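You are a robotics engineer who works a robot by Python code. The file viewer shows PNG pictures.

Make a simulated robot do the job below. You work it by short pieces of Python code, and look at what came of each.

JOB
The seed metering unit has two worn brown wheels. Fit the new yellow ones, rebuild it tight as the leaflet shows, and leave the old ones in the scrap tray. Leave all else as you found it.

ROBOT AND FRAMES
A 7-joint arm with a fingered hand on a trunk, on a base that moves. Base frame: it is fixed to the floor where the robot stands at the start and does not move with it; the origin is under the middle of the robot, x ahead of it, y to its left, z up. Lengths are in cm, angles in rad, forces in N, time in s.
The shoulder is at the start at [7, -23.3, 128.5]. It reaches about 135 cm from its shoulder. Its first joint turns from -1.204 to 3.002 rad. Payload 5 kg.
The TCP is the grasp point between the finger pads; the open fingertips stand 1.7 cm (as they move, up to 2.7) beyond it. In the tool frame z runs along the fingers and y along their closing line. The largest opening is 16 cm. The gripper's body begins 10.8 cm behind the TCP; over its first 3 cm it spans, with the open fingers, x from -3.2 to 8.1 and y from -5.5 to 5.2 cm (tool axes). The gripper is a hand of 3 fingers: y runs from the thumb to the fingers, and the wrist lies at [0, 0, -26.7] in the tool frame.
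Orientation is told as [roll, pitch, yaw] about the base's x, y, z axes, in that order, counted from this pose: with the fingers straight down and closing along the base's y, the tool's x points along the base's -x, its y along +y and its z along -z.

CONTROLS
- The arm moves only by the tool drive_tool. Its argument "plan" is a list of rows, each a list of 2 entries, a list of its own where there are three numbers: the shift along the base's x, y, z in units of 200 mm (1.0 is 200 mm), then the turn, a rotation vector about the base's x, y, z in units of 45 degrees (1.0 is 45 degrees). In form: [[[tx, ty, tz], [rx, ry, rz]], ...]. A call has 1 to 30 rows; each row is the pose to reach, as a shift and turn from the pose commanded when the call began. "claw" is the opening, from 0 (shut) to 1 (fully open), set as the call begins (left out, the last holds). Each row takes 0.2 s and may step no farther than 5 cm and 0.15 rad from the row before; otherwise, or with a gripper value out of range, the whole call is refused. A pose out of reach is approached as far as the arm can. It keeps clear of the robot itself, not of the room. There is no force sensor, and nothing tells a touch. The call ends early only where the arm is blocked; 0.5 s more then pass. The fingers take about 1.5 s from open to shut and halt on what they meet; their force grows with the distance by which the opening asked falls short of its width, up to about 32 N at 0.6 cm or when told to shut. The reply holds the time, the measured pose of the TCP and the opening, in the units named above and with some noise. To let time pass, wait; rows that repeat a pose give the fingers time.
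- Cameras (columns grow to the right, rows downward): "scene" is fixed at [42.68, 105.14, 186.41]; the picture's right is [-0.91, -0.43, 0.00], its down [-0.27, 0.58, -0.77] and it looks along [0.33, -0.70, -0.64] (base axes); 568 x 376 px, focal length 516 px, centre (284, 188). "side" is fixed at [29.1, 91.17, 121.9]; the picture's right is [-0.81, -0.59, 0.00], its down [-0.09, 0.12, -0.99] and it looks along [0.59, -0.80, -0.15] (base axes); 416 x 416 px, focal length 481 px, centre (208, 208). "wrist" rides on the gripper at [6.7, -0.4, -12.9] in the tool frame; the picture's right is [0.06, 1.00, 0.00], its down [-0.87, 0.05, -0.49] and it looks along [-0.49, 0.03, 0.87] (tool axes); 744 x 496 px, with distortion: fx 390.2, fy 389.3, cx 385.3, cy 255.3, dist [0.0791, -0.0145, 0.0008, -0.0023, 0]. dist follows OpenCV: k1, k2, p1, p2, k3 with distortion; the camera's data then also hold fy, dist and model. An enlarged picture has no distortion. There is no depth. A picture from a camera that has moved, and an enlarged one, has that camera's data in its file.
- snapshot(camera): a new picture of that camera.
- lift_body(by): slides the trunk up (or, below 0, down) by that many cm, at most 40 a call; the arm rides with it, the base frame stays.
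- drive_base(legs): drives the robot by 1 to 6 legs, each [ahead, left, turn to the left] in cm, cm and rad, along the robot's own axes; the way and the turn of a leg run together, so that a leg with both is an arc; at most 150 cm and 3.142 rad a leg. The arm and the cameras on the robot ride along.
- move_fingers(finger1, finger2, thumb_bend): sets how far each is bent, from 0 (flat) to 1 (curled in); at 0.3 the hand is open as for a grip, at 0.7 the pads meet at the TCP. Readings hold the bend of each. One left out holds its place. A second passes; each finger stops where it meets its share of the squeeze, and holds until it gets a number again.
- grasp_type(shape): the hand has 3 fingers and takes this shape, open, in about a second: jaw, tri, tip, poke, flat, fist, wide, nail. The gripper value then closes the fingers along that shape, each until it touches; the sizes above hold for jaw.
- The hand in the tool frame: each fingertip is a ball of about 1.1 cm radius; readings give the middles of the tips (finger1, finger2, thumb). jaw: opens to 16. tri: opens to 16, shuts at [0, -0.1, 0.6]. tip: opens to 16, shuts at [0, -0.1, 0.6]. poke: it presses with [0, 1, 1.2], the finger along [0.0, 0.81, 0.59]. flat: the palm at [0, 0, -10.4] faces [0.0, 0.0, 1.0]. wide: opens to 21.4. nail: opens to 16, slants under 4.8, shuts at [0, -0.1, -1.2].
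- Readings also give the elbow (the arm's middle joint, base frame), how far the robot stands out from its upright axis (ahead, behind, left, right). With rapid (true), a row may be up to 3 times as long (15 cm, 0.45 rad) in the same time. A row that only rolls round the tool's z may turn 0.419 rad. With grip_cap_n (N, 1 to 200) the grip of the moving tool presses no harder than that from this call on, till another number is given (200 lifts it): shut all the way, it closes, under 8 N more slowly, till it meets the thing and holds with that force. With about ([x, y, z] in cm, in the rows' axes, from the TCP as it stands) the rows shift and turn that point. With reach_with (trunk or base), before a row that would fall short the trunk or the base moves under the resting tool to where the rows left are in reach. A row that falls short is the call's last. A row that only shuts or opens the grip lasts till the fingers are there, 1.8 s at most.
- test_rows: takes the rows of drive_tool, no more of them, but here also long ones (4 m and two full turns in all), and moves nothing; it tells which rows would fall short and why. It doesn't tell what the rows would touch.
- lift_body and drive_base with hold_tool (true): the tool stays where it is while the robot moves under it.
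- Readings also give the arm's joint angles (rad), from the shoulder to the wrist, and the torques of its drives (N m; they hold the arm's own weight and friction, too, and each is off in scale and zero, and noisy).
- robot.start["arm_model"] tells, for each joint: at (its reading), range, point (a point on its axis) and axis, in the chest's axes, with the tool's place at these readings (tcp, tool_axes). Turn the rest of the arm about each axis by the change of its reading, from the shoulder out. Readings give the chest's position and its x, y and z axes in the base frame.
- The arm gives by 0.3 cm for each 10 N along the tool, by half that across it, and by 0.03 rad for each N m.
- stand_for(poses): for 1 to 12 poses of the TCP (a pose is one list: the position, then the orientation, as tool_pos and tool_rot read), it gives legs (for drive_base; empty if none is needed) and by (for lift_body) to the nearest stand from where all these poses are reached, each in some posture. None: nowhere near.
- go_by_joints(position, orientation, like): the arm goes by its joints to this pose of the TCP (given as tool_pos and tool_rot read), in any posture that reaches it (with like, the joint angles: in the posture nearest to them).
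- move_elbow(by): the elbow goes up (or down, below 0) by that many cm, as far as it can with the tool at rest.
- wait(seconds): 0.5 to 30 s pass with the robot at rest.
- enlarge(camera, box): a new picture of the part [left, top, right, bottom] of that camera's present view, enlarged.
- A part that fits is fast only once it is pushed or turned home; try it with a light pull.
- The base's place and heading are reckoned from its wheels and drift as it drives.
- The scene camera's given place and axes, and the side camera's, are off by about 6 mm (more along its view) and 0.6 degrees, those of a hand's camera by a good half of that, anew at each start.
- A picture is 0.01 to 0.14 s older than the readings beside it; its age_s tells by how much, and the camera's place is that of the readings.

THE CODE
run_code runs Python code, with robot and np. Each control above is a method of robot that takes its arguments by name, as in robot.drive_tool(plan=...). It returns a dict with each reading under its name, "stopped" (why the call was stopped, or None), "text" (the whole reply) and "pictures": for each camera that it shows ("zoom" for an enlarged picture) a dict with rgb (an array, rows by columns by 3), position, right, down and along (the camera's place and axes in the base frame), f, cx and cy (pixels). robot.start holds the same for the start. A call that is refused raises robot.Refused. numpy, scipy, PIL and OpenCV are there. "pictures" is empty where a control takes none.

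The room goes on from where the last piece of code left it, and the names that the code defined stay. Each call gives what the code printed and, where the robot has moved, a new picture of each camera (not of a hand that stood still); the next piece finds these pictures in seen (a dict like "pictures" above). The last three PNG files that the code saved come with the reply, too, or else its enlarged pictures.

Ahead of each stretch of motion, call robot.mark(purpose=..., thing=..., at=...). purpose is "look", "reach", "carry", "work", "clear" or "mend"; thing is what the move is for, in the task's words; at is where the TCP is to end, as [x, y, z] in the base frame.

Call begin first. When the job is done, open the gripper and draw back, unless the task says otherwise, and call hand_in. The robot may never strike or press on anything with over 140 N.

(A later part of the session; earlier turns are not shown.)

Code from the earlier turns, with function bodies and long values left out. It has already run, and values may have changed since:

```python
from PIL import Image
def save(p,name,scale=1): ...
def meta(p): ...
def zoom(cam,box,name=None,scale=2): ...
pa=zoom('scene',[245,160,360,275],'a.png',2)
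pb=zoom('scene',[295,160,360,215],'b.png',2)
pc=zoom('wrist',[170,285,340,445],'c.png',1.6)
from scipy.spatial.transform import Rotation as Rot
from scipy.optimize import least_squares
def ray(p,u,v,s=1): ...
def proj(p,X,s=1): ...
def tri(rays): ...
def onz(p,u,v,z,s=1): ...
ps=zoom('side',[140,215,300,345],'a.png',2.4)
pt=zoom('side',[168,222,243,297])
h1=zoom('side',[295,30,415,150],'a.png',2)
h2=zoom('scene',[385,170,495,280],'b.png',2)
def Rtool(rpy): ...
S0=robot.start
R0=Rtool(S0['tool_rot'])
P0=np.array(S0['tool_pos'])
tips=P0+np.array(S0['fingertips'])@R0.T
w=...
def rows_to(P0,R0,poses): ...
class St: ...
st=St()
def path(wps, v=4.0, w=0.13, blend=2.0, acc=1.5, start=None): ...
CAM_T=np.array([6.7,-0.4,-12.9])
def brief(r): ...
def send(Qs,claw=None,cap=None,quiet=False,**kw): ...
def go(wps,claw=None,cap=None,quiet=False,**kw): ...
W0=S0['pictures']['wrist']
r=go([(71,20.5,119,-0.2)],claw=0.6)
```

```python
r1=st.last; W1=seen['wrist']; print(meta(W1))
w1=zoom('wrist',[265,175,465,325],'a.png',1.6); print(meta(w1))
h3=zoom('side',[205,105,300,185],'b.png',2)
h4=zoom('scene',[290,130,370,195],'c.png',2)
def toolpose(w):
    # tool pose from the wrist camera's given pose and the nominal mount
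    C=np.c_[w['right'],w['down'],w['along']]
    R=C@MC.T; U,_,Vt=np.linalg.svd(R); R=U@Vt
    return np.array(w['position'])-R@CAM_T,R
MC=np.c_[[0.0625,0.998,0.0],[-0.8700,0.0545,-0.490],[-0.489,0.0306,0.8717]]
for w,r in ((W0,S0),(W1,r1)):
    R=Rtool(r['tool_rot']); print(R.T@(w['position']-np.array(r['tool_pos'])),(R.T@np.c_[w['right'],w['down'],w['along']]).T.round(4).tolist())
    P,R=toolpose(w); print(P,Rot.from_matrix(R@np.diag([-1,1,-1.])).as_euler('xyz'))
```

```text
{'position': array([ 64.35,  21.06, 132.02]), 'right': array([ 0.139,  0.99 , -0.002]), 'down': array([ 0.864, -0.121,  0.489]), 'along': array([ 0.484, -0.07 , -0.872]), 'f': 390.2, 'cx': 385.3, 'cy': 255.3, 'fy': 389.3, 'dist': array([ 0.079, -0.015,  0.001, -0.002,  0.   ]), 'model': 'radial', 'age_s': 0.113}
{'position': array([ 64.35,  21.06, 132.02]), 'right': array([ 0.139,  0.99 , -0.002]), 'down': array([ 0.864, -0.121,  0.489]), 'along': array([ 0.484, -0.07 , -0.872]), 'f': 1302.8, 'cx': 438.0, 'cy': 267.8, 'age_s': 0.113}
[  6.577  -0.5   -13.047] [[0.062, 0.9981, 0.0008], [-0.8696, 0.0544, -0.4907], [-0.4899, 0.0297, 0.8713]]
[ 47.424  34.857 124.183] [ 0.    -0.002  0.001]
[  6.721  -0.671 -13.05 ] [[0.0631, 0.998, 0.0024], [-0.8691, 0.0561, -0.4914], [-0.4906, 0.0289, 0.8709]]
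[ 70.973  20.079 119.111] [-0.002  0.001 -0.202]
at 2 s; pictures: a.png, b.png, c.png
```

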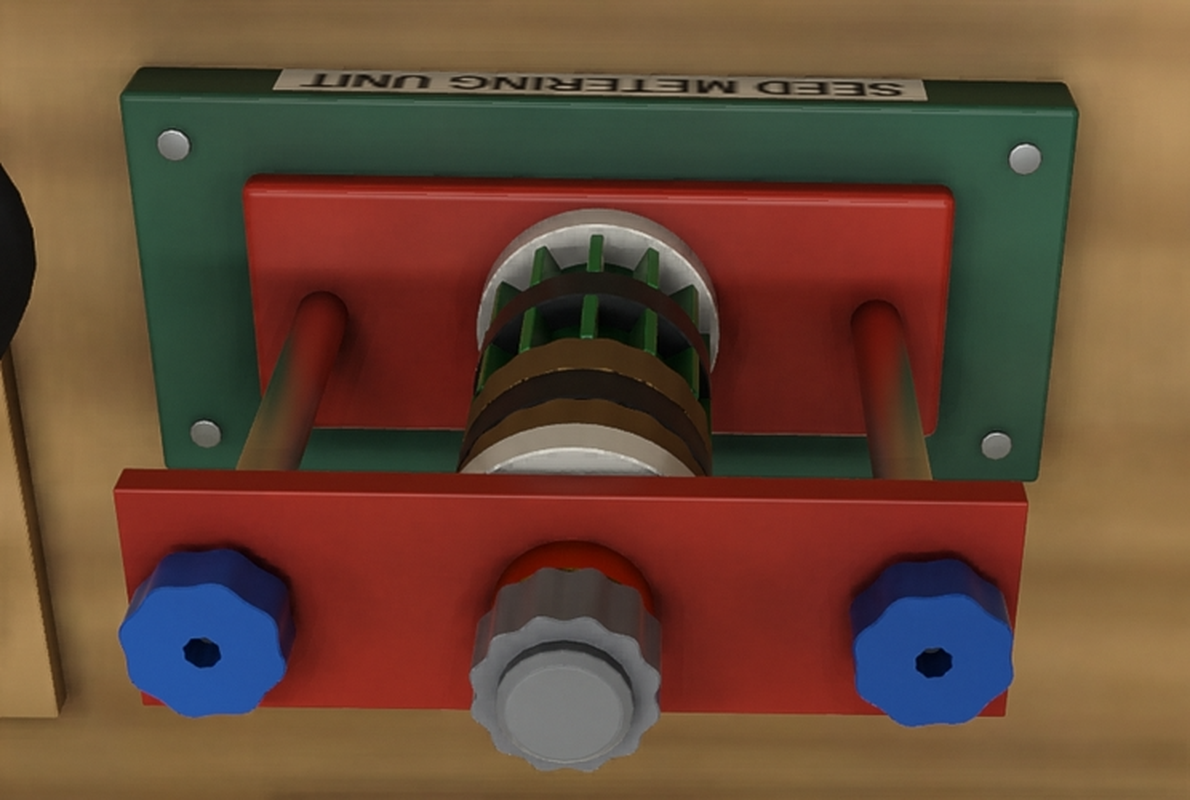

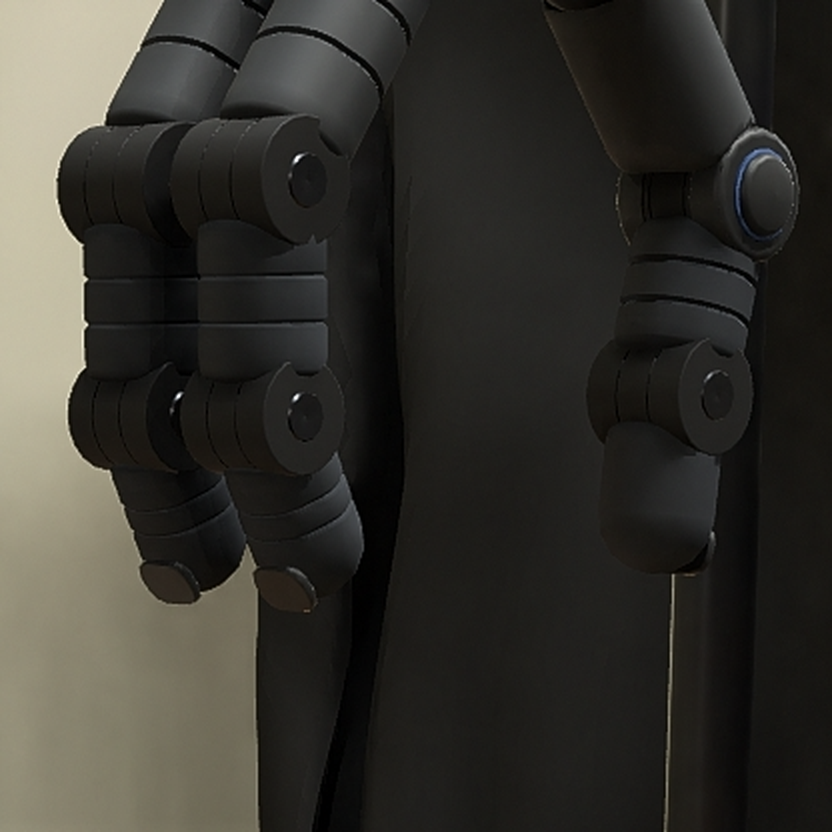

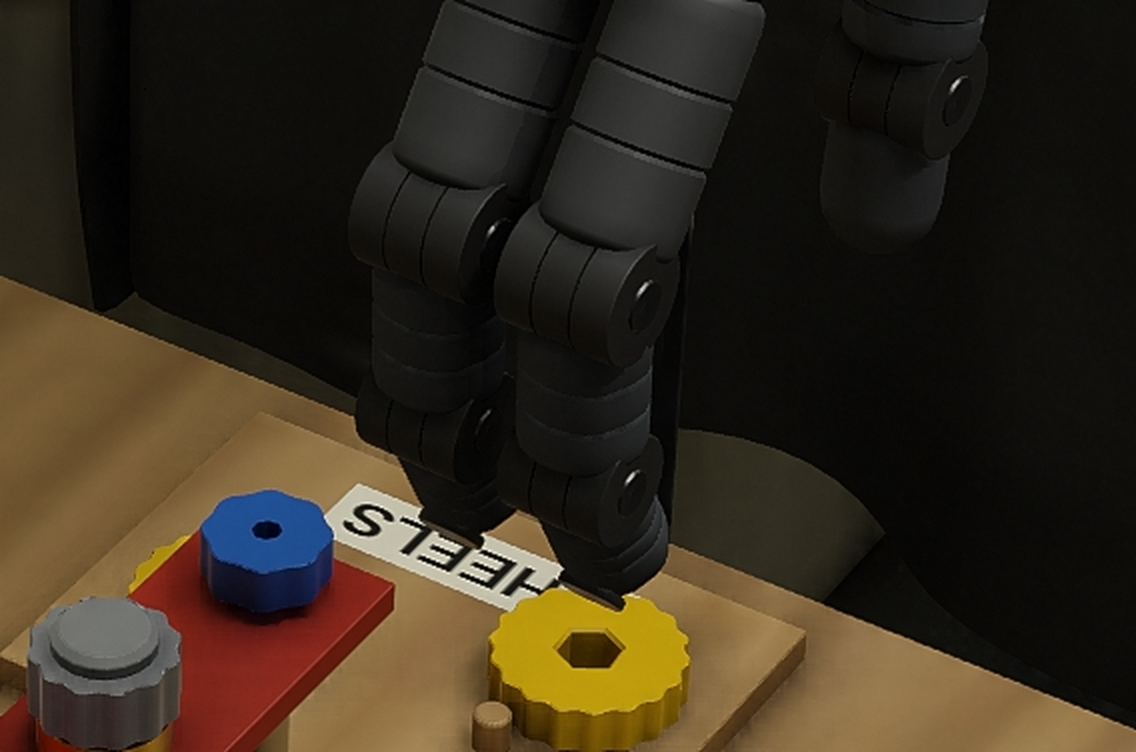

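```python
from PIL import ImageDraw
def overlay(p,name,s,balls=(),pts=(),lines=(),gamma=1.0):
    a=p['rgb'].astype(float)/255
    im=Image.fromarray((255*a**gamma).astype(np.uint8)); im=im.resize((int(im.width*s),int(im.height*s)),Image.LANCZOS); d=ImageDraw.Draw(im)
    for c,rad in balls:
        n=np.array(c)-p['position']; D=np.linalg.norm(n); n/=D
        e1=np.cross(n,[0.3,0.5,0.81]); e1/=np.linalg.norm(e1); e2=np.cross(n,e1)
        th=np.linspace(0,2*np.pi,60); rr=rad*np.sqrt(1-rad**2/D**2)
        uv=proj(p,np.array(c)-n*rad**2/D+rr*(np.outer(np.cos(th),e1)+np.outer(np.sin(th),e2)),s)
        for u,v in uv: d.ellipse([u-1,v-1,u+1,v+1],fill=(0,255,0))
    for c in pts:
        u,v=proj(p,c,s)[0]; d.line([u-6,v,u+6,v],fill=(255,0,255)); d.line([u,v-6,u,v+6],fill=(255,0,255))
    for Lx in lines:
        uv=proj(p,Lx,s); d.line([tuple(x) for x in uv],fill=(0,255,255))
    im.save(name)
R1=Rtool(r1['tool_rot']); P1=np.array(r1['tool_pos'])
tips1=P1+np.array(r1['fingertips'])@R1.T
w1a=zoom('wrist',[485,160,635,320]); w1b=zoom('wrist',[170,170,290,270])
overlay(w1a,'a.png',1.6,[(t,1.1) for t in tips1],gamma=0.6); overlay(w1b,'b.png',1.6,[(t,1.1) for t in tips1],gamma=0.6)
overlay(h3,'c.png',2,[(t,1.1) for t in tips1],gamma=0.6)
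print(proj(w1a,tips1,1.6),proj(w1b,tips1,1.6),proj(h3,tips1,2),proj(h4,tips1,2))
```

```text
[[  553.959   240.795]
 [  463.753   571.98 ]
 [-1021.11    329.704]] [[3134.02   305.209]
 [2989.531  835.689]
 [ 611.135  447.621]] [[292.088 536.749]
 [178.031 532.476]
 [648.464 512.083]] [[484.928 633.992]
 [349.015 575.253]
 [760.137 292.387]]
at 2 s; pictures: a.png, b.png, c.png
```

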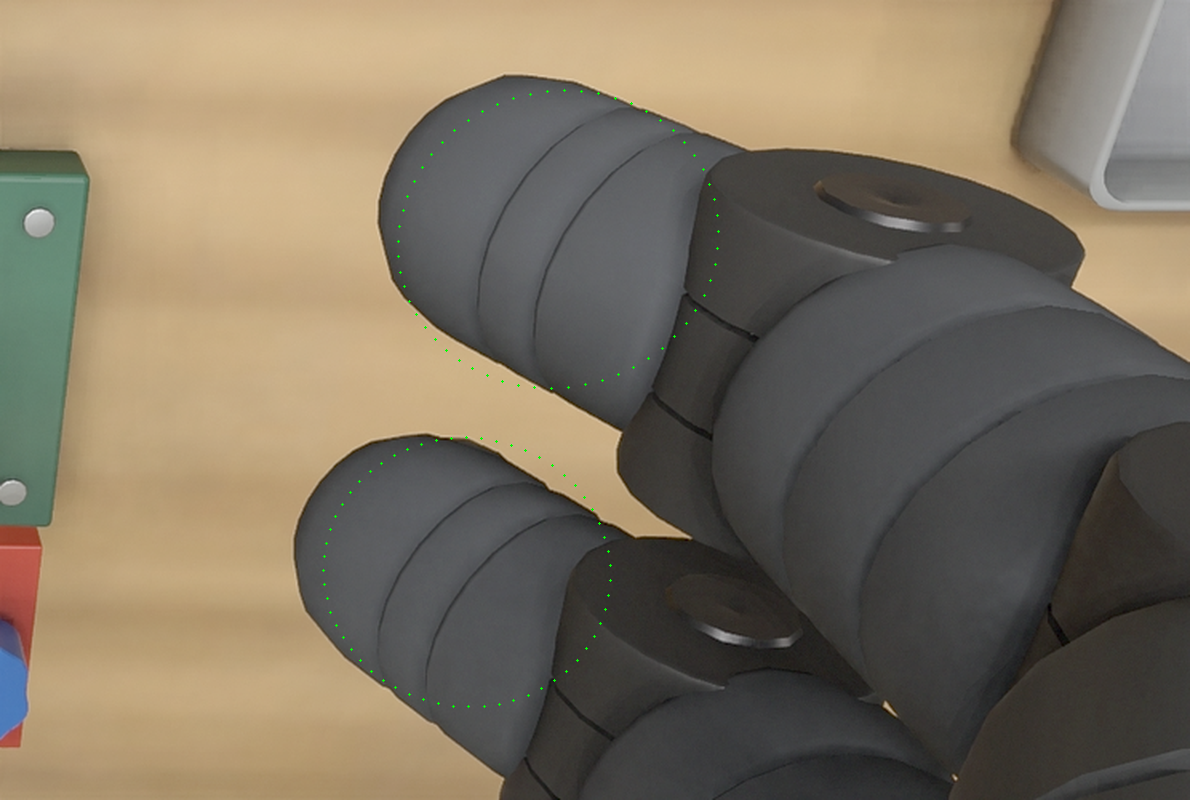

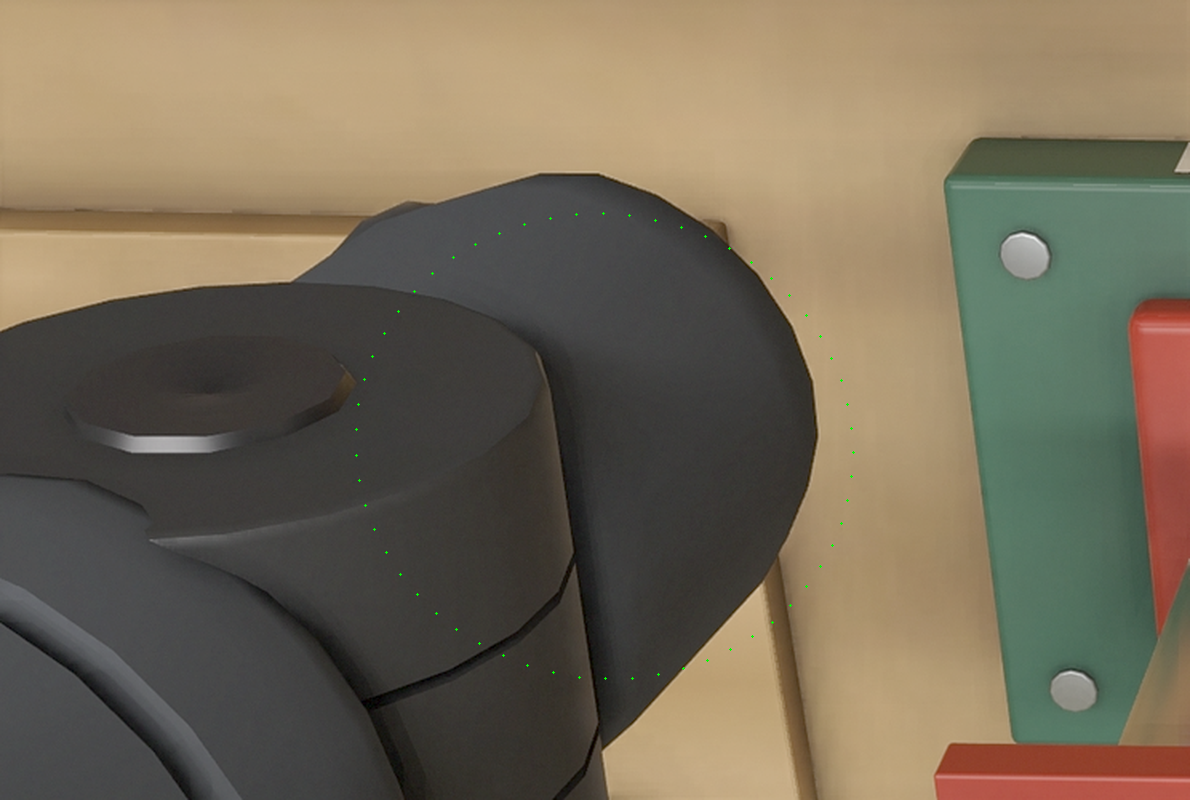

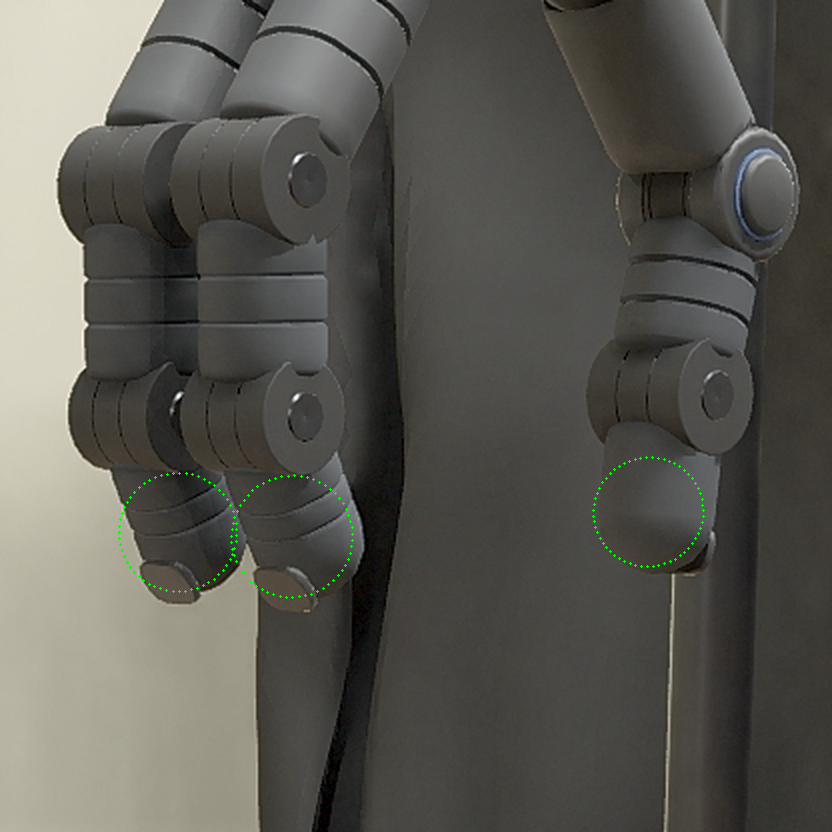

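```python
def rv(v): return Rot.from_rotvec(v).as_matrix()
def ortho(M):
    U,_,Vt=np.linalg.svd(M); return U@Vt
MC=ortho(np.c_[[0.0625,0.998,0.001],[-0.8695,0.055,-0.491],[-0.490,0.0295,0.8712]])
VIEWS={}   # name -> (P,R) measured tool pose
def addview(name,r,w=None,P=None,yaw=None):
    Pm=np.array(r['tool_pos']);Rm=Rtool(r['tool_rot'])
    VIEWS[name]=dict(P=Pm,R=Rm,tips=np.array(r['fingertips']))
addview('v0',S0); addview('v1',r1)
U0=dict(cx=83,cy=16,yaw=-0.2,zt=88,zg=90,sx=3.8,sy=9,gx=5,gy=10,zs=90.1,post=6,zb=103,zgr=105,px=2.2,py=7.8,zp=101,tp=0.7,pox=0,poy=0,poa=0)
UK=list(U0)
def U2W(U,a,b,z):
    c,s=np.cos(U['yaw']),np.sin(U['yaw']); return np.array([U['cx']+c*a-s*b,U['cy']+s*a+c*b,z])
sg={'+':1,'-':-1}
def upoint(U,n):
    if n[0]=='s' and n[1] in '+-': return U2W(U,sg[n[1]]*U['sx'],sg[n[2]]*U['sy'],U['zs'])
    if n[:2]=='gt': return U2W(U,sg[n[2]]*U['gx'],sg[n[3]]*U['gy'],U['zg'])
    if n[:2]=='gb': return U2W(U,sg[n[2]]*U['gx'],sg[n[3]]*U['gy'],U['zt'])
    if n[:2] in('pl','pb'):
        a,b=sg[n[2]]*U['px'],sg[n[3]]*U['py']
        return U2W(U,a+U['pox']-U['poa']*b,b+U['poy']+U['poa']*a,U['zp']-(U['tp'] if n[1]=='b' else 0))
    if n[:4]=='blue': return U2W(U,0,sg[n[4]]*U['post'],U['zb'])
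    if n=='grey': return U2W(U,0,0,U['zgr'])
OBS=[]
def ob(cam,view,p,s,d,sig=1.5):
    for n,(u,v) in d.items():
        x=(u/s-p['cx'])/p['f']; y=(v/s-p['cy'])/p['f']
        OBS.append((cam,view,n,x,y,sig/s/p['f']))
ob('scene',None,pa,2,{'s++':(270,570),'s-+':(427,650),'s--':(690,364),'blue+':(388,285),'blue-':(578,102),'grey':(486,160),'pl-+':(413,364),'pl--':(649,135),'pl++':(313,318)})
ob('scene',None,pa,2,{'gt-+':(437,683),'gb-+':(436,712),'gt++':(231,580),'gb++':(233,610),'gt--':(725,360),'gb--':(724,396)},3)
ob('side',None,pt,2.4,{'blue+':(151,276),'blue-':(768,153),'grey':(475,106),'pl-+':(176,436),'pl--':(949,260),'pb-+':(176,486),'pb--':(949,307)},2.5)
ob('side',None,ps,2.4,{'s++':(87,717),'s-+':(248,785),'s--':(675,632),'pl++':(155,315)})
ob('side',None,ps,2.4,{'gb-+':(245,869),'gt-+':(245,812),'gt++':(38,724),'gb++':(39,778),'gt--':(720,635),'gb--':(720,686)},3)
ob('wrist','v0',pc,1.6,{'s--':(270,119),'s+-':(273,300),'s-+':(894,225),'s++':(864,395),'blue+':(671,672),'grey':(403,685),'pl-+':(757,574)})
ob('wrist','v1',w1,1.6,{'s--':(173,145),'s+-':(205,433),'s-+':(1024,158),'s++':(995,445),'blue-':(202,652),'blue+':(933,662),'grey':(564,706),'pl--':(115,489),'pl-+':(1028,503),'pl+-':(143,705),'pl++':(1005,716),'pb--':(122,469),'pb-+':(1024,482)})
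ob('wrist','v1',w1,1.6,{'gt--':(121,97),'gt-+':(1079,113),'gt++':(1037,481),'gb--':(136,68),'gb-+':(1069,84)},4)
ob('wrist','v1',w1a,1.6,{'tip0':(532,225),'tip1':(434,565)},10); ob('wrist','v1',w1b,1.6,{'tip2':(572,410)},15)
ob('side','v1',h3,2,{'tip0':(302,535),'tip1':(187,532),'tip2':(657,515)},5)
ob('side','v0',h1,2,{'tip0':(435,648),'tip1':(233,648),'tip2':(680,662)},7)
ob('scene','v1',h4,2,{'tip0':(600,528),'tip2':(883,192)},7)
ob('scene','v0',h2,2,{'tip0':(570,580),'tip1':(443,542)},7)
FIX={k:(np.array(S0['pictures'][k]['position']),ortho(np.c_[S0['pictures'][k]['right'],S0['pictures'][k]['down'],S0['pictures'][k]['along']])) for k in('scene','side')}
FREE={}
CAL={}
def BA(verbose=True):
    vn=list(VIEWS); fn=list(FREE)
    def unpack(x):
        U=dict(zip(UK,x[18:18+len(UK)])); o=18+len(UK)
        V={n:(VIEWS[n]['P']+x[o+6*i:o+6*i+3],rv(x[o+6*i+3:o+6*i+6])@VIEWS[n]['R']) for i,n in enumerate(vn)}
        o+=6*len(vn); Fp={n:x[o+3*i:o+3*i+3] for i,n in enumerate(fn)}
        C={'scene':(FIX['scene'][0]+x[0:3],rv(x[3:6])@FIX['scene'][1]),'side':(FIX['side'][0]+x[6:9],rv(x[9:12])@FIX['side'][1]),'mount':(CAM_T+x[12:15],rv(x[15:18])@MC)}
        return U,V,C,Fp
    def res(x):
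        U,V,C,Fp=unpack(x); out=[]
        for cam,view,n,xx,yy,sig in OBS:
            if cam=='wrist':
                P,R=V[view]; c=P+R@C['mount'][0]; M=R@C['mount'][1]
            else: c,M=C[cam]
            if n[:3]=='tip': X=V[view][0]+V[view][1]@VIEWS[view]['tips'][int(n[3])]
            elif n in Fp: X=Fp[n]
            else: X=upoint(U,n)
            q=M.T@(X-c); out+=[(q[0]/q[2]-xx)/sig,(q[1]/q[2]-yy)/sig]
        o=18+len(UK)
        pr=np.r_[x[0:3]/0.8,x[3:6]/0.012,x[6:9]/0.8,x[9:12]/0.012,x[12:15]/0.3,x[15:18]/0.006]
        pv=(x[o:o+6*len(vn)].reshape(-1,6)/np.r_[[0.07]*3,[0.002]*3]).ravel()
        return np.r_[out,pr,pv,(x[18:o]-np.array([U0[k] for k in UK]))/10]
    x0=np.r_[np.zeros(18),[U0[k] for k in UK],np.zeros(6*len(vn)),np.ravel([FREE[n] for n in fn])]
    s=least_squares(res,x0,loss='soft_l1',f_scale=2,x_scale='jac')
    U,V,C,Fp=unpack(s.x); CAL.update(U=U,V=V,C=C,F=Fp)
    cov=np.linalg.pinv(s.jac.T@s.jac); sd=np.sqrt(np.diag(cov))
    if verbose:
        e=s.fun[:2*len(OBS)].reshape(-1,2); print('rms',np.sqrt((e**2).mean()))
        for o_,e_ in zip(OBS,e):
            if np.abs(e_).max()>2.5: print('  ',o_[:3],e_)
        print('scene',s.x[:6],'side',s.x[6:12],'mount',s.x[12:18],'sd',sd[12:18])
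        print({k:(round(float(U[k]),3),round(float(sd[18+i]),3)) for i,k in enumerate(UK)})
        for n in vn: print(n,V[n][0]-VIEWS[n]['P'],end='; ')
        print(); print(Fp)
BA()
```

```text
rms 0.5513457412097379
   ('side', None, 'grey') [0.24  2.947]
scene [ 0.614  0.526 -1.553  0.008 -0.007  0.008] side [ 0.125  0.657  0.124 -0.004  0.008 -0.003] mount [-0.119 -0.188 -0.201 -0.004  0.003 -0.004] sd [0.062 0.056 0.074 0.002 0.002 0.003]
{'cx': (85.501, 0.125), 'cy': (15.994, 0.109), 'yaw': (-0.155, 0.003), 'zt': (85.133, 0.185), 'zg': (86.934, 0.177), 'sx': (3.795, 0.02), 'sy': (9.78, 0.036), 'gx': (4.892, 0.036), 'gy': (10.912, 0.049), 'zs': (87.101, 0.171), 'post': (6.487, 0.028), 'zb': (101.723, 0.123), 'zgr': (103.228, 0.123), 'px': (2.361, 0.016), 'py': (8.165, 0.031), 'zp': (100.11, 0.126), 'tp': (0.73, 0.029), 'pox': (0.007, 0.026), 'poy': (0.008, 0.017), 'poa': (-0.0, 0.002)}
v0 [-0.003 -0.023 -0.   ]; v1 [-0.002  0.014  0.008]; 
{}
at 2 s; pictures: none, as the robot has not moved
```

```python
def cal(p,cam,pose=None):
    q=dict(p)
    if cam=='wrist':
        P,R=pose; c=P+R@CAL['C']['mount'][0]; M=R@CAL['C']['mount'][1]
    else: c,M=CAL['C'][cam]
    q.update(position=c,right=M[:,0],down=M[:,1],along=M[:,2]); return q
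def circ(c,r,n=72):
    th=np.linspace(0,2*np.pi,n+1); return np.array(c)+np.c_[r*np.cos(th),r*np.sin(th),0*th]
U=CAL['U']; C0=U2W(U,0,0,0)[:2]; BP=U2W(U,0,U['post'],0)[:2]; BM=U2W(U,0,-U['post'],0)[:2]; print(C0,BP,BM)
q=cal(pt,'side')
def axisdist(q,u,v,s,c):
    o,d=ray(q,u,v,s); n=np.array([-d[1],d[0]]); n/=np.linalg.norm(n); t=((c-o[:2])@d[:2])/(d[:2]@d[:2])
    return round(float((o[:2]-c)@n),3),round(float(o[2]+t*d[2]),2)
def frontz(q,u,v,s,c,r):
    o,d=ray(q,u,v,s); a=d[:2]@d[:2]; b=2*d[:2]@(o[:2]-c); cc=(o[:2]-c)@(o[:2]-c)-r*r
    t=(-b-np.sqrt(b*b-4*a*cc))/2/a; return round(float(o[2]+t*d[2]),2)
for n,c,(u1,u2,v) in [('grey',C0,(362,588,190)),('cap',C0,(396,554,125)),('bush',C0,(376,574,290)),('blue+',BP,(53,252,330)),('blue+neck',BP,(98,208,385)),('blue-',BM,(677,862,200)),('white',C0,(298,658,420)),('brown',C0,(303,643,500)),('black',C0,(302,642,590)),('brown2',C0,(301,641,670)),('post+',BP,(111,191,700)),('post-',BM,(724,799,600))]:
    a,b=axisdist(q,u1,v,2.4,c),axisdist(q,u2,v,2.4,c); print(n,'r',abs(a[0]-b[0])/2,'off',(a[0]+b[0])/2)
for n,c,r,u,vs in [('grey',C0,1.75,475,(160,262)),('bush',C0,1.55,475,(272,336)),('blue+',BP,1.45,152,(303,380)),('neck',BP,.8,152,(396,)),('white',C0,2.8,500,(427,490)),('stack',C0,2.65,475,(490,577,658,747,875,953))]:
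    print(n,[frontz(q,u,v,2.4,c,r) for v in vs])
qa=cal(pb,'scene'); qs=cal(ps,'side')
print('yellow1',tri([ray(qa,628,356,2),ray(qs,810,521,2.4)]))
print('board',tri([ray(qa,594,655,2),ray(qs,763,627,2.4)]),tri([ray(qa,881,337,2),ray(qs,965,548,2.4)]),tri([ray(qa,594,683,2),ray(qs,763,648,2.4)]))
print('peg',tri([ray(qa,513,433,2),ray(qs,737,543,2.4)]))
```

```text
[85.501 15.994] [86.501 22.403] [84.5    9.585]
grey r 1.701 off 0.0010000000000000009
cap r 1.1875 off 0.007500000000000062
bush r 1.494 off -0.010000000000000009
blue+ r 1.4275 off -0.0015000000000000568
blue+neck r 0.7905 off -0.007500000000000007
blue- r 1.4595 off -0.026499999999999968
white r 2.724 off -0.06900000000000017
brown r 2.5780000000000003 off -0.0020000000000000018
black r 2.583 off 0.0040000000000000036
brown2 r 2.5885 off 0.010500000000000176
post+ r 0.579 off 0.024999999999999967
post- r 0.597 off 0.01100000000000001
grey [102.87, 101.34]
bush [101.14, 100.17]
blue+ [101.66, 100.55]
neck [100.15]
white [99.09, 98.13]
stack [98.1, 96.78, 95.55, 94.18, 92.21, 91.01]
yellow1 (array([82.157, -5.982, 87.405]), [0.0, 0.0])
board (array([79.817,  1.633, 85.839]), [0.01, 0.01]) (array([ 77.907, -10.571,  85.993]), [0.03, 0.03]) (array([79.779,  1.648, 85.073]), [0.01, 0.01])
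peg (array([83.588, -2.971, 87.025]), [0.0, 0.0])
at 2 s; pictures: none, as the robot has not moved
```

```python
SC=cal(S0['pictures']['scene'],'scene'); SD=cal(S0['pictures']['side'],'side')
print('leaflet',tri([ray(SC,215,102),ray(SD,145,176)]),onz(SC,159,284,85.1),onz(SC,260,193,85.1))
print('table',[onz(SC,u,v,85.1) for u,v in[(419,209),(245,137),(33,297),(303,370)]])
def at(c,z,yaw,y0=0.12,x0=0.0):
    R=Rtool([0,0,yaw]); o=R@np.array([x0,y0,0]); return (c[0]-o[0],c[1]-o[1],z,yaw)
robot.mark(purpose='reach',thing='grey nut',at=[85.5,16.0,102.7])
r=go([at(C0,109,-1.2),at(C0,102.7,-1.2)],claw=0.31,v=[4,1.8],blend=3)
print(r['text'])
def look(box=(265,110,495,320),name='a.png',s=1.6):
    return zoom('wrist',list(box),name,s)
w2=look(); addview('v2',r); r2=r
s2=zoom('side',[160,195,250,285],'b.png',2.2)
```

```text
leaflet (array([115.298,   1.366, 111.587]), [0.03, 0.03]) [107.831  44.748  85.1  ] [101.291   3.43   85.1  ]
table [array([56.699, -9.52 , 85.1  ]), array([119.682, -20.621,  85.1  ]), array([133.108,  61.045,  85.1  ]), array([66.158, 50.877, 85.1  ])]
t 6.2 stop None | cmd [ 85.389  15.95  102.7  ] -1.2 | pos [85.05, 15.69, 102.8] [-0.001, 0.004, -1.203] w 4.92
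  tips [[1.51, 3.45, 0.59], [-1.44, 3.5, 0.64], [-0.01, -3.63, 0.46]] bend [0.58, 0.58, 0.58]
  q [1.988, -0.026, -2.063, 1.292, -1.192, 0.534, 2.52] tq [41.2, 5.95, 8.91, -5.66, -0.16, -0.52, 0.15]
time: 6.2
tool_pos: [85.05, 15.69, 102.8]
tool_rot: [-0.001, 0.004, -1.203]
width: 4.92
shape: jaw
bend: [0.58, 0.58, 0.58]
fingertips: [[1.51, 3.45, 0.59], [-1.44, 3.5, 0.64], [-0.01, -3.63, 0.46]]
joint angles: [1.988, -0.026, -2.063, 1.292, -1.192, 0.534, 2.52]
joint torques: [41.2, 5.95, 8.91, -5.66, -0.16, -0.52, 0.15]
elbow: [59.15, -18.3, 149.45]
joints allow a turn about the tool's z of: [0.524, -5.934]
trunk travel left (down, up): [-67.5, 26.5]
robot x, y, heading: [-0.14, -0.05, 0.001]
stands out: [93.5, 28.0, 28.0, 31.3]
chest position: [0.71, -0.17, 128.32]
chest axes: [[1.0, 0.0, -0.0053], [0.0, 1.0, 0.001], [0.0053, -0.001, 1.0]]
at 6 s; pictures: scene, wrist, side, a.png, b.png
```

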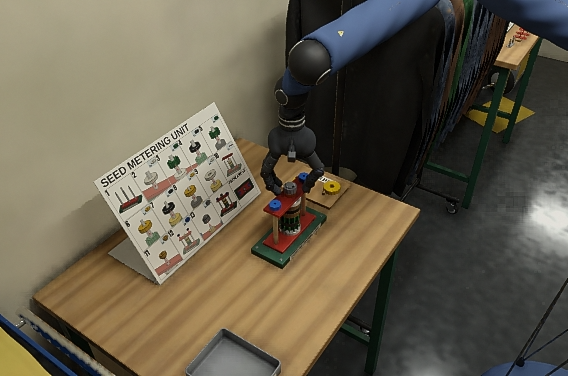

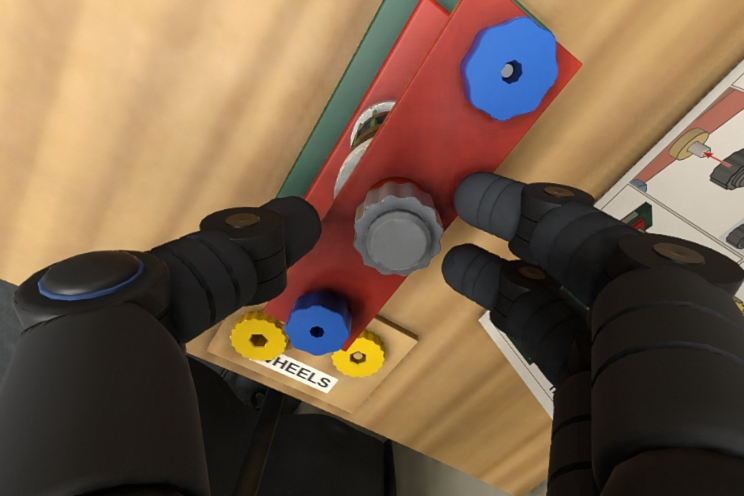

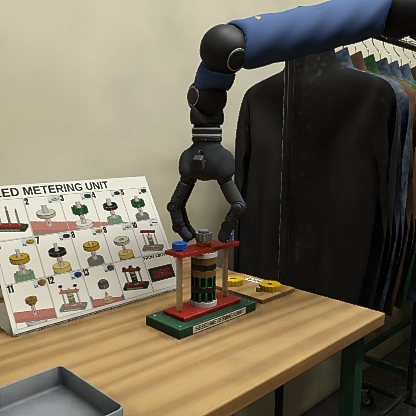

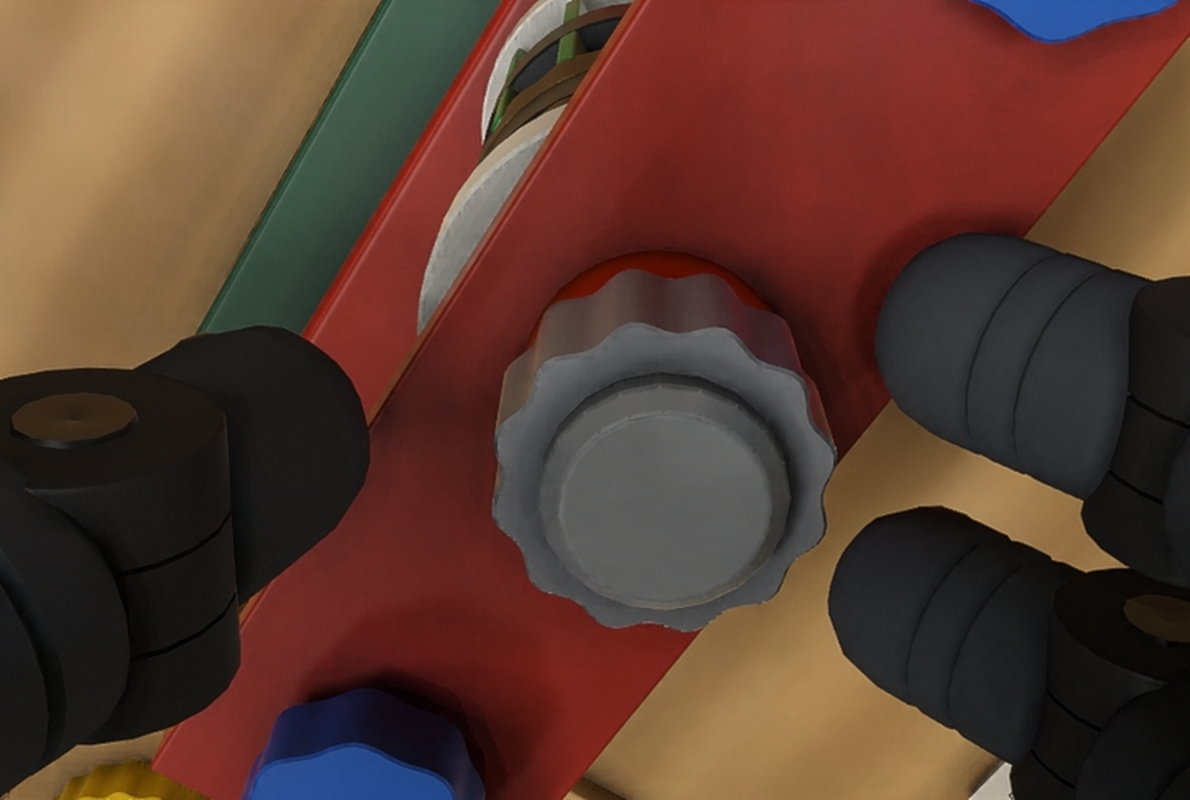

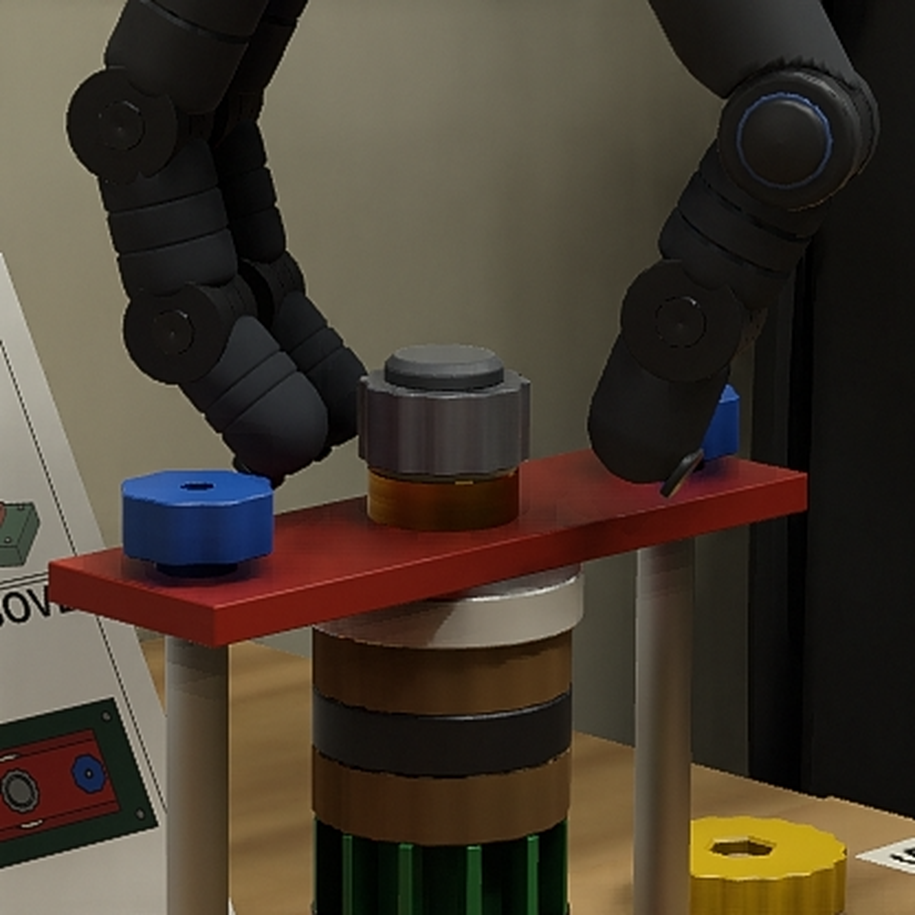

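```python
W2=seen['wrist']; P,R=toolpose(W2); print(P,Rot.from_matrix(R@np.diag([-1,1,-1.])).as_euler('xyz'))
w2b=zoom('wrist',[430,0,610,130],'a.png',1.6)
w2c=zoom('wrist',[215,280,430,420],'b.png',1.6)
```

```text
[ 85.084  15.598 102.85 ] [-0.     0.005 -1.202]
at 6 s; pictures: a.png, b.png
```

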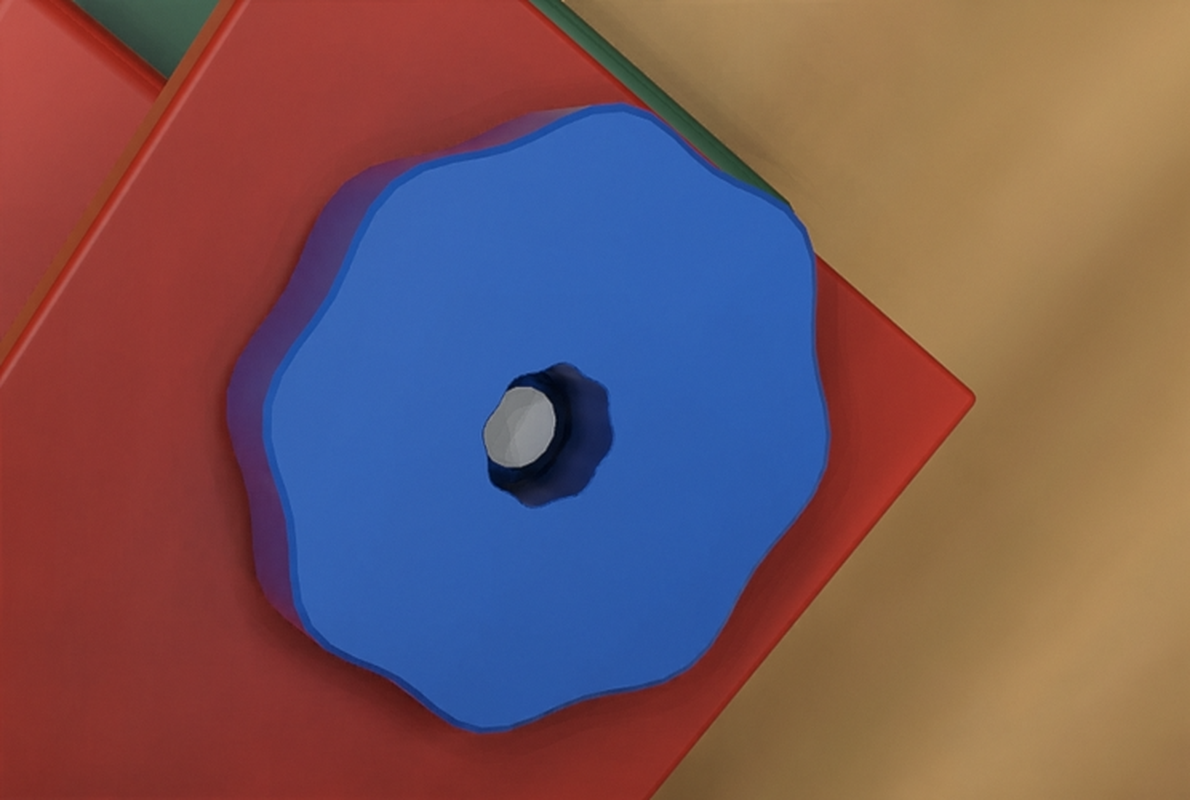

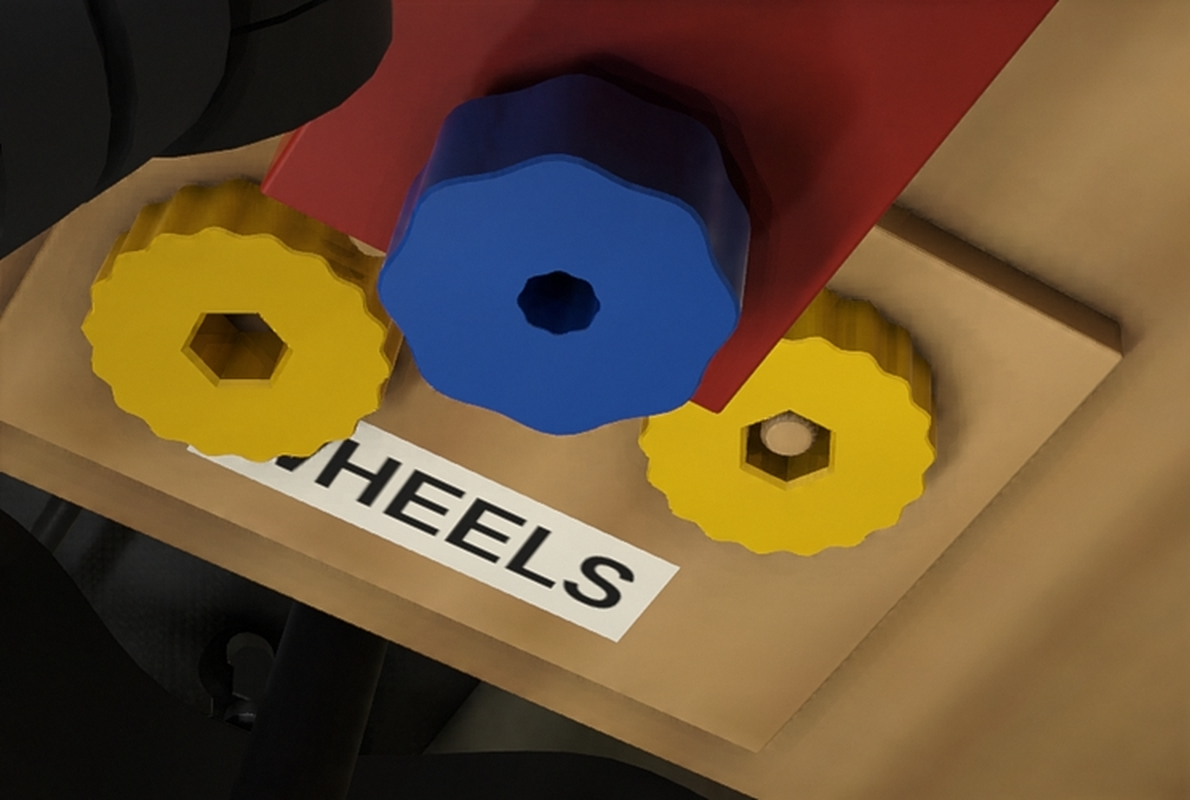

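```python
ob('wrist','v2',w2b,1.6,{'blue+':(548,435),'pl++':(976,398)},3)
ob('wrist','v2',w2c,1.6,{'blue-':(558,302),'pl--':(261,190),'pl+-':(719,413),'y1':(236,346),'y2':(788,447)},2.5)
ob('wrist','v2',w2,1.6,{'grey':(665,507)},3)
ob('wrist','v2',w2,1.6,{'tip0':(985,340),'tip1':(925,600),'tip2':(262,432)},10)
ob('side','v2',s2,2.2,{'tip0':(275,425),'tip2':(642,430)},5)
ob('scene',None,pb,2,{'y1':(628,356)},2); ob('side',None,ps,2.4,{'y1':(810,521),'y2':(577,488)},2)
FREE['y1']=[82,-6,87.3]; FREE['y2']=[90,-4,87.3]
BA()
U=CAL['U']; C0=U2W(U,0,0,0)[:2]; BP=U2W(U,0,U['post'],0)[:2]; BM=U2W(U,0,-U['post'],0)[:2]; print(C0,BP,BM)
P,R=CAL['V']['v2']; print('nut in tool',R.T@(np.r_[C0,102.1]-P), P)
```

```text
rms 0.5461447269518719
   ('side', None, 'grey') [0.126 2.607]
scene [ 0.718  0.289 -1.687  0.008 -0.008  0.006] side [ 0.278  0.513  0.071 -0.004  0.006 -0.004] mount [-0.101 -0.152 -0.214 -0.004  0.002 -0.003] sd [0.051 0.043 0.059 0.002 0.002 0.002]
{'cx': (85.386, 0.069), 'cy': (15.998, 0.067), 'yaw': (-0.156, 0.003), 'zt': (85.332, 0.122), 'zg': (87.125, 0.116), 'sx': (3.784, 0.017), 'sy': (9.752, 0.025), 'gx': (4.876, 0.033), 'gy': (10.879, 0.039), 'zs': (87.293, 0.108), 'post': (6.473, 0.021), 'zb': (101.864, 0.08), 'zgr': (103.378, 0.082), 'px': (2.358, 0.011), 'py': (8.141, 0.022), 'zp': (100.256, 0.081), 'tp': (0.726, 0.028), 'pox': (0.008, 0.017), 'poy': (0.005, 0.013), 'poa': (0.0, 0.001)}
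v0 [ 0.009 -0.036  0.007]; v1 [-0.055 -0.003  0.045]; v2 [ 0.036  0.033 -0.043]; 
{'y1': array([81.981, -5.772, 87.655]), 'y2': array([91.256, -3.927, 87.689])}
[85.386 15.998] [86.392 22.392] [84.38   9.603]
nut in tool [0.146 0.38  0.657] [ 85.086  15.723 102.757]
at 6 s; pictures: none, as the robot has not moved
```

```python
st.P=CAL['V']['v2'][0].copy()
tgt=np.array(at(C0,102.8,-1.2))
r=send([tgt]*4,claw=0.0)
def centre_from_tips(t,rr):
    t=np.array(t); f=lambda c:np.linalg.norm(t[:,:2]-c[:2],axis=1)-c[2]
    return least_squares(f,[0,0,rr]).x
print(centre_from_tips(r['fingertips'],2.8))
w3=look(); s3=zoom('side',[165,205,245,285],'b.png',2.2)
```

```text
t 7.5 stop None | cmd [ 85.274  15.954 102.8  ] -1.2 | pos [85.39, 15.98, 102.76] [-0.001, 0.004, -1.203] w 2.47
  tips [[1.5, 2.16, 0.71], [-1.57, 2.34, 0.73], [0.02, -2.6, 0.52]] bend [0.64, 0.63, 0.63]
  q [1.984, -0.033, -2.066, 1.278, -1.194, 0.538, 2.513] tq [40.61, 4.64, 8.52, -4.79, -0.1, 0.06, 0.0]
[-0.163  0.067  2.673]
at 7 s; pictures: scene, wrist, side, a.png, b.png
```

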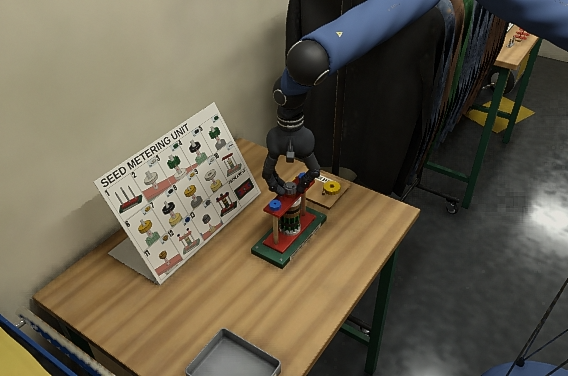

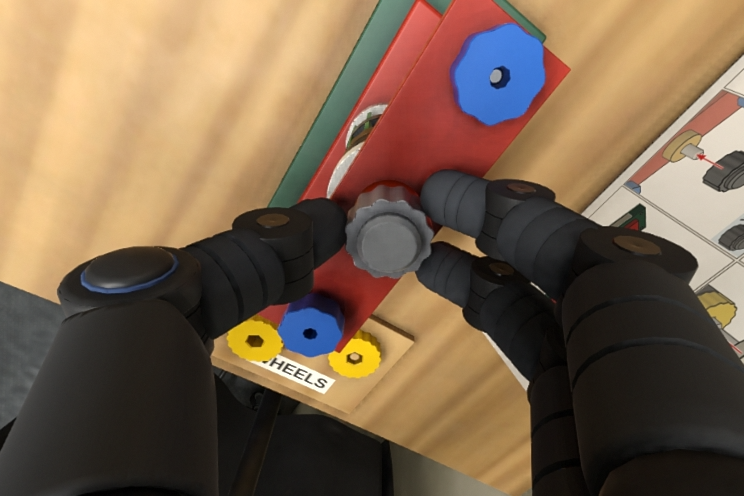

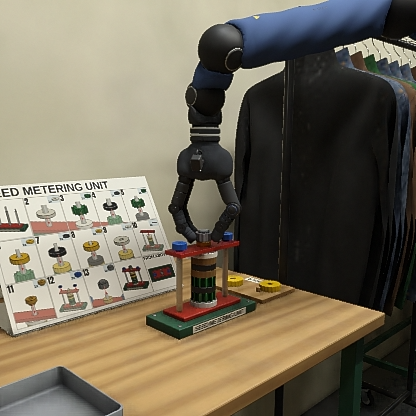

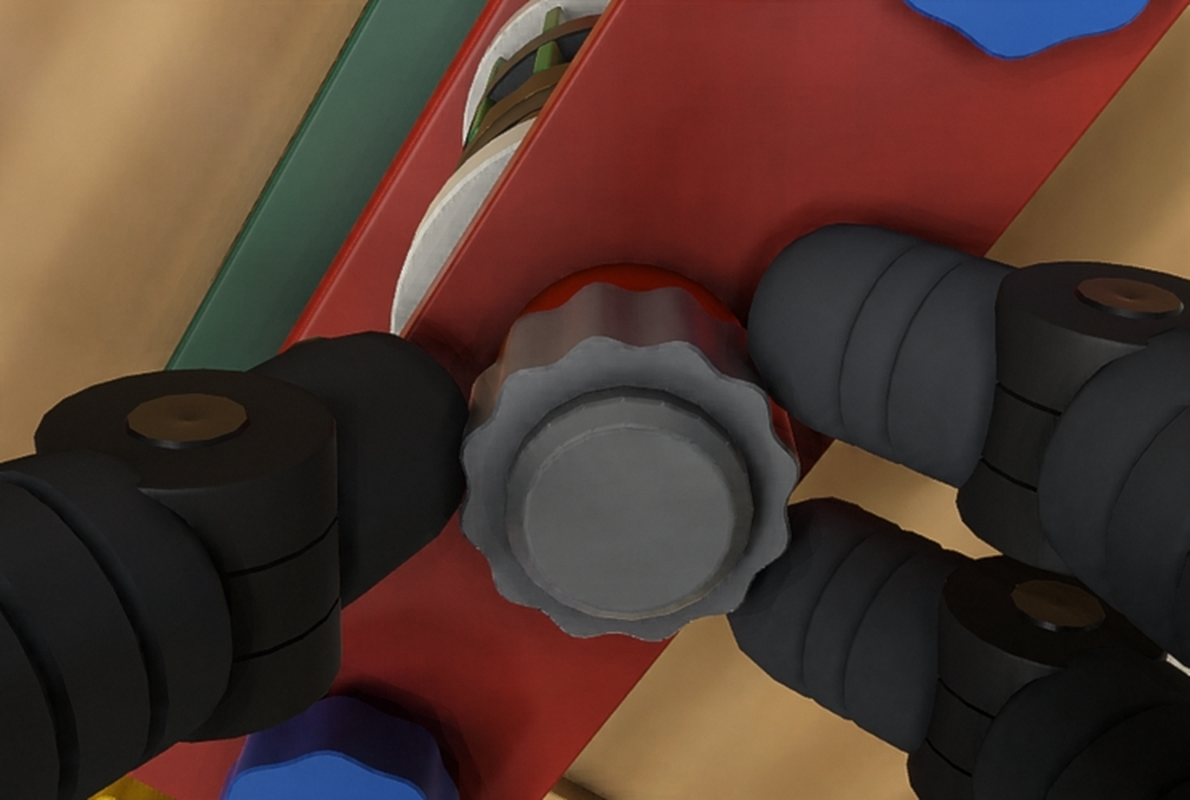

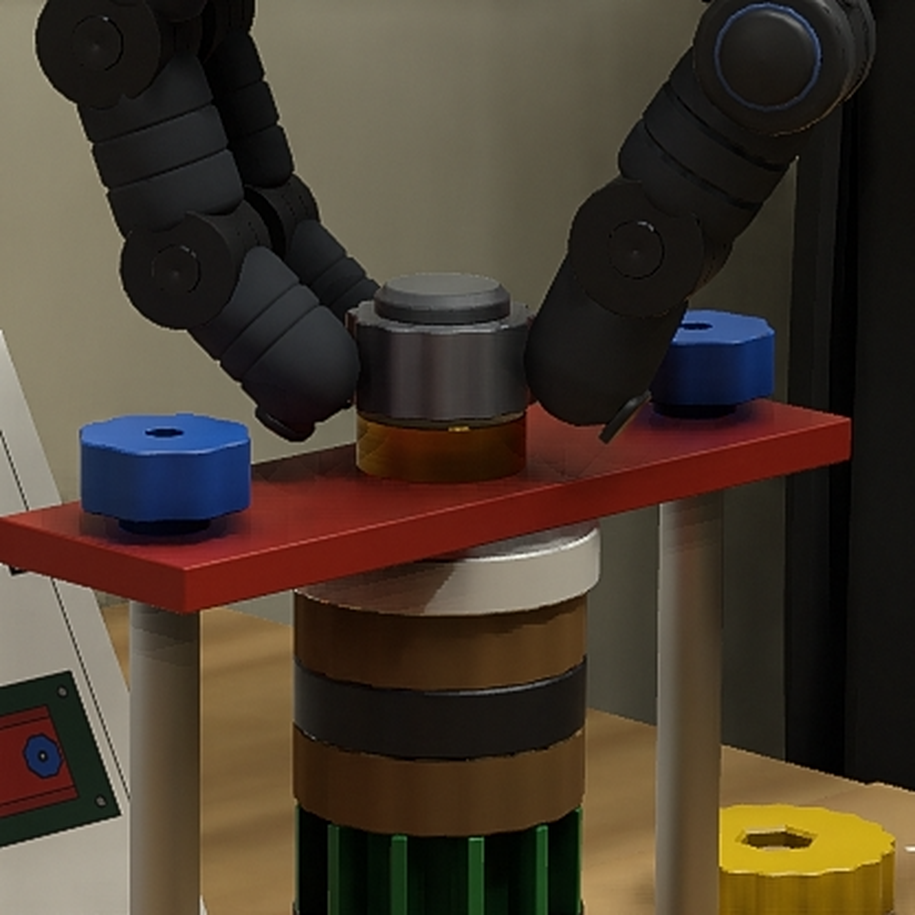

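```python
def screw(c,dyaw,dz,y0=0.1,x0=0.0,wmax=0.38,w0=0.08,wend=0.1,claw=None,cap=None,pre=(),post=(),quiet=False):
    # roll about the vertical through c, z changing in step with the turn
    n=1
    while True:
        k=np.arange(n); s=np.minimum(np.minimum(w0+0.1*k,wend+0.1*k[::-1]),wmax)
        if s.sum()>=abs(dyaw): break
        n+=1
    f=np.cumsum(s)/s.sum()
    Q=[np.array(p,float) for p in pre]
    z0,ya0=(Q[-1][2],Q[-1][3]) if Q else (st.P[2],st.yaw)
    Q+=[np.array(at(c,z0+dz*t,ya0+dyaw*t,y0,x0)) for t in f]
    Q+=[np.array(p,float) for p in post]
    try: return send(Q,claw,cap,quiet)
    except robot.Refused as e:
        print('refused:',e); return send(Q,claw,cap,quiet,rapid=True)
robot.mark(purpose='work',thing='grey nut',at=[85.4,16.0,103.0])
r=screw(C0,2.6,0.12)
print(centre_from_tips(r['fingertips'],2.8))
w4=look(); s4=zoom('side',[165,205,245,285],'b.png',2.2)
```

```text
t 9.9 stop None | cmd [ 85.485  15.981 102.92 ] 1.4 | pos [85.58, 15.95, 102.94] [0.0, 0.003, 1.398] w 2.43
  tips [[1.48, 2.11, 0.68], [-1.52, 2.12, 0.6], [0.0, -2.29, 0.43]] bend [0.65, 0.65, 0.64]
  q [2.128, -0.122, -2.337, 1.33, -0.864, 0.717, 0.098] tq [42.02, 6.89, 9.5, -10.16, 1.7, -1.33, 0.23]
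[-0.026  0.168  2.458]
at 10 s; pictures: scene, wrist, side, a.png, b.png
```

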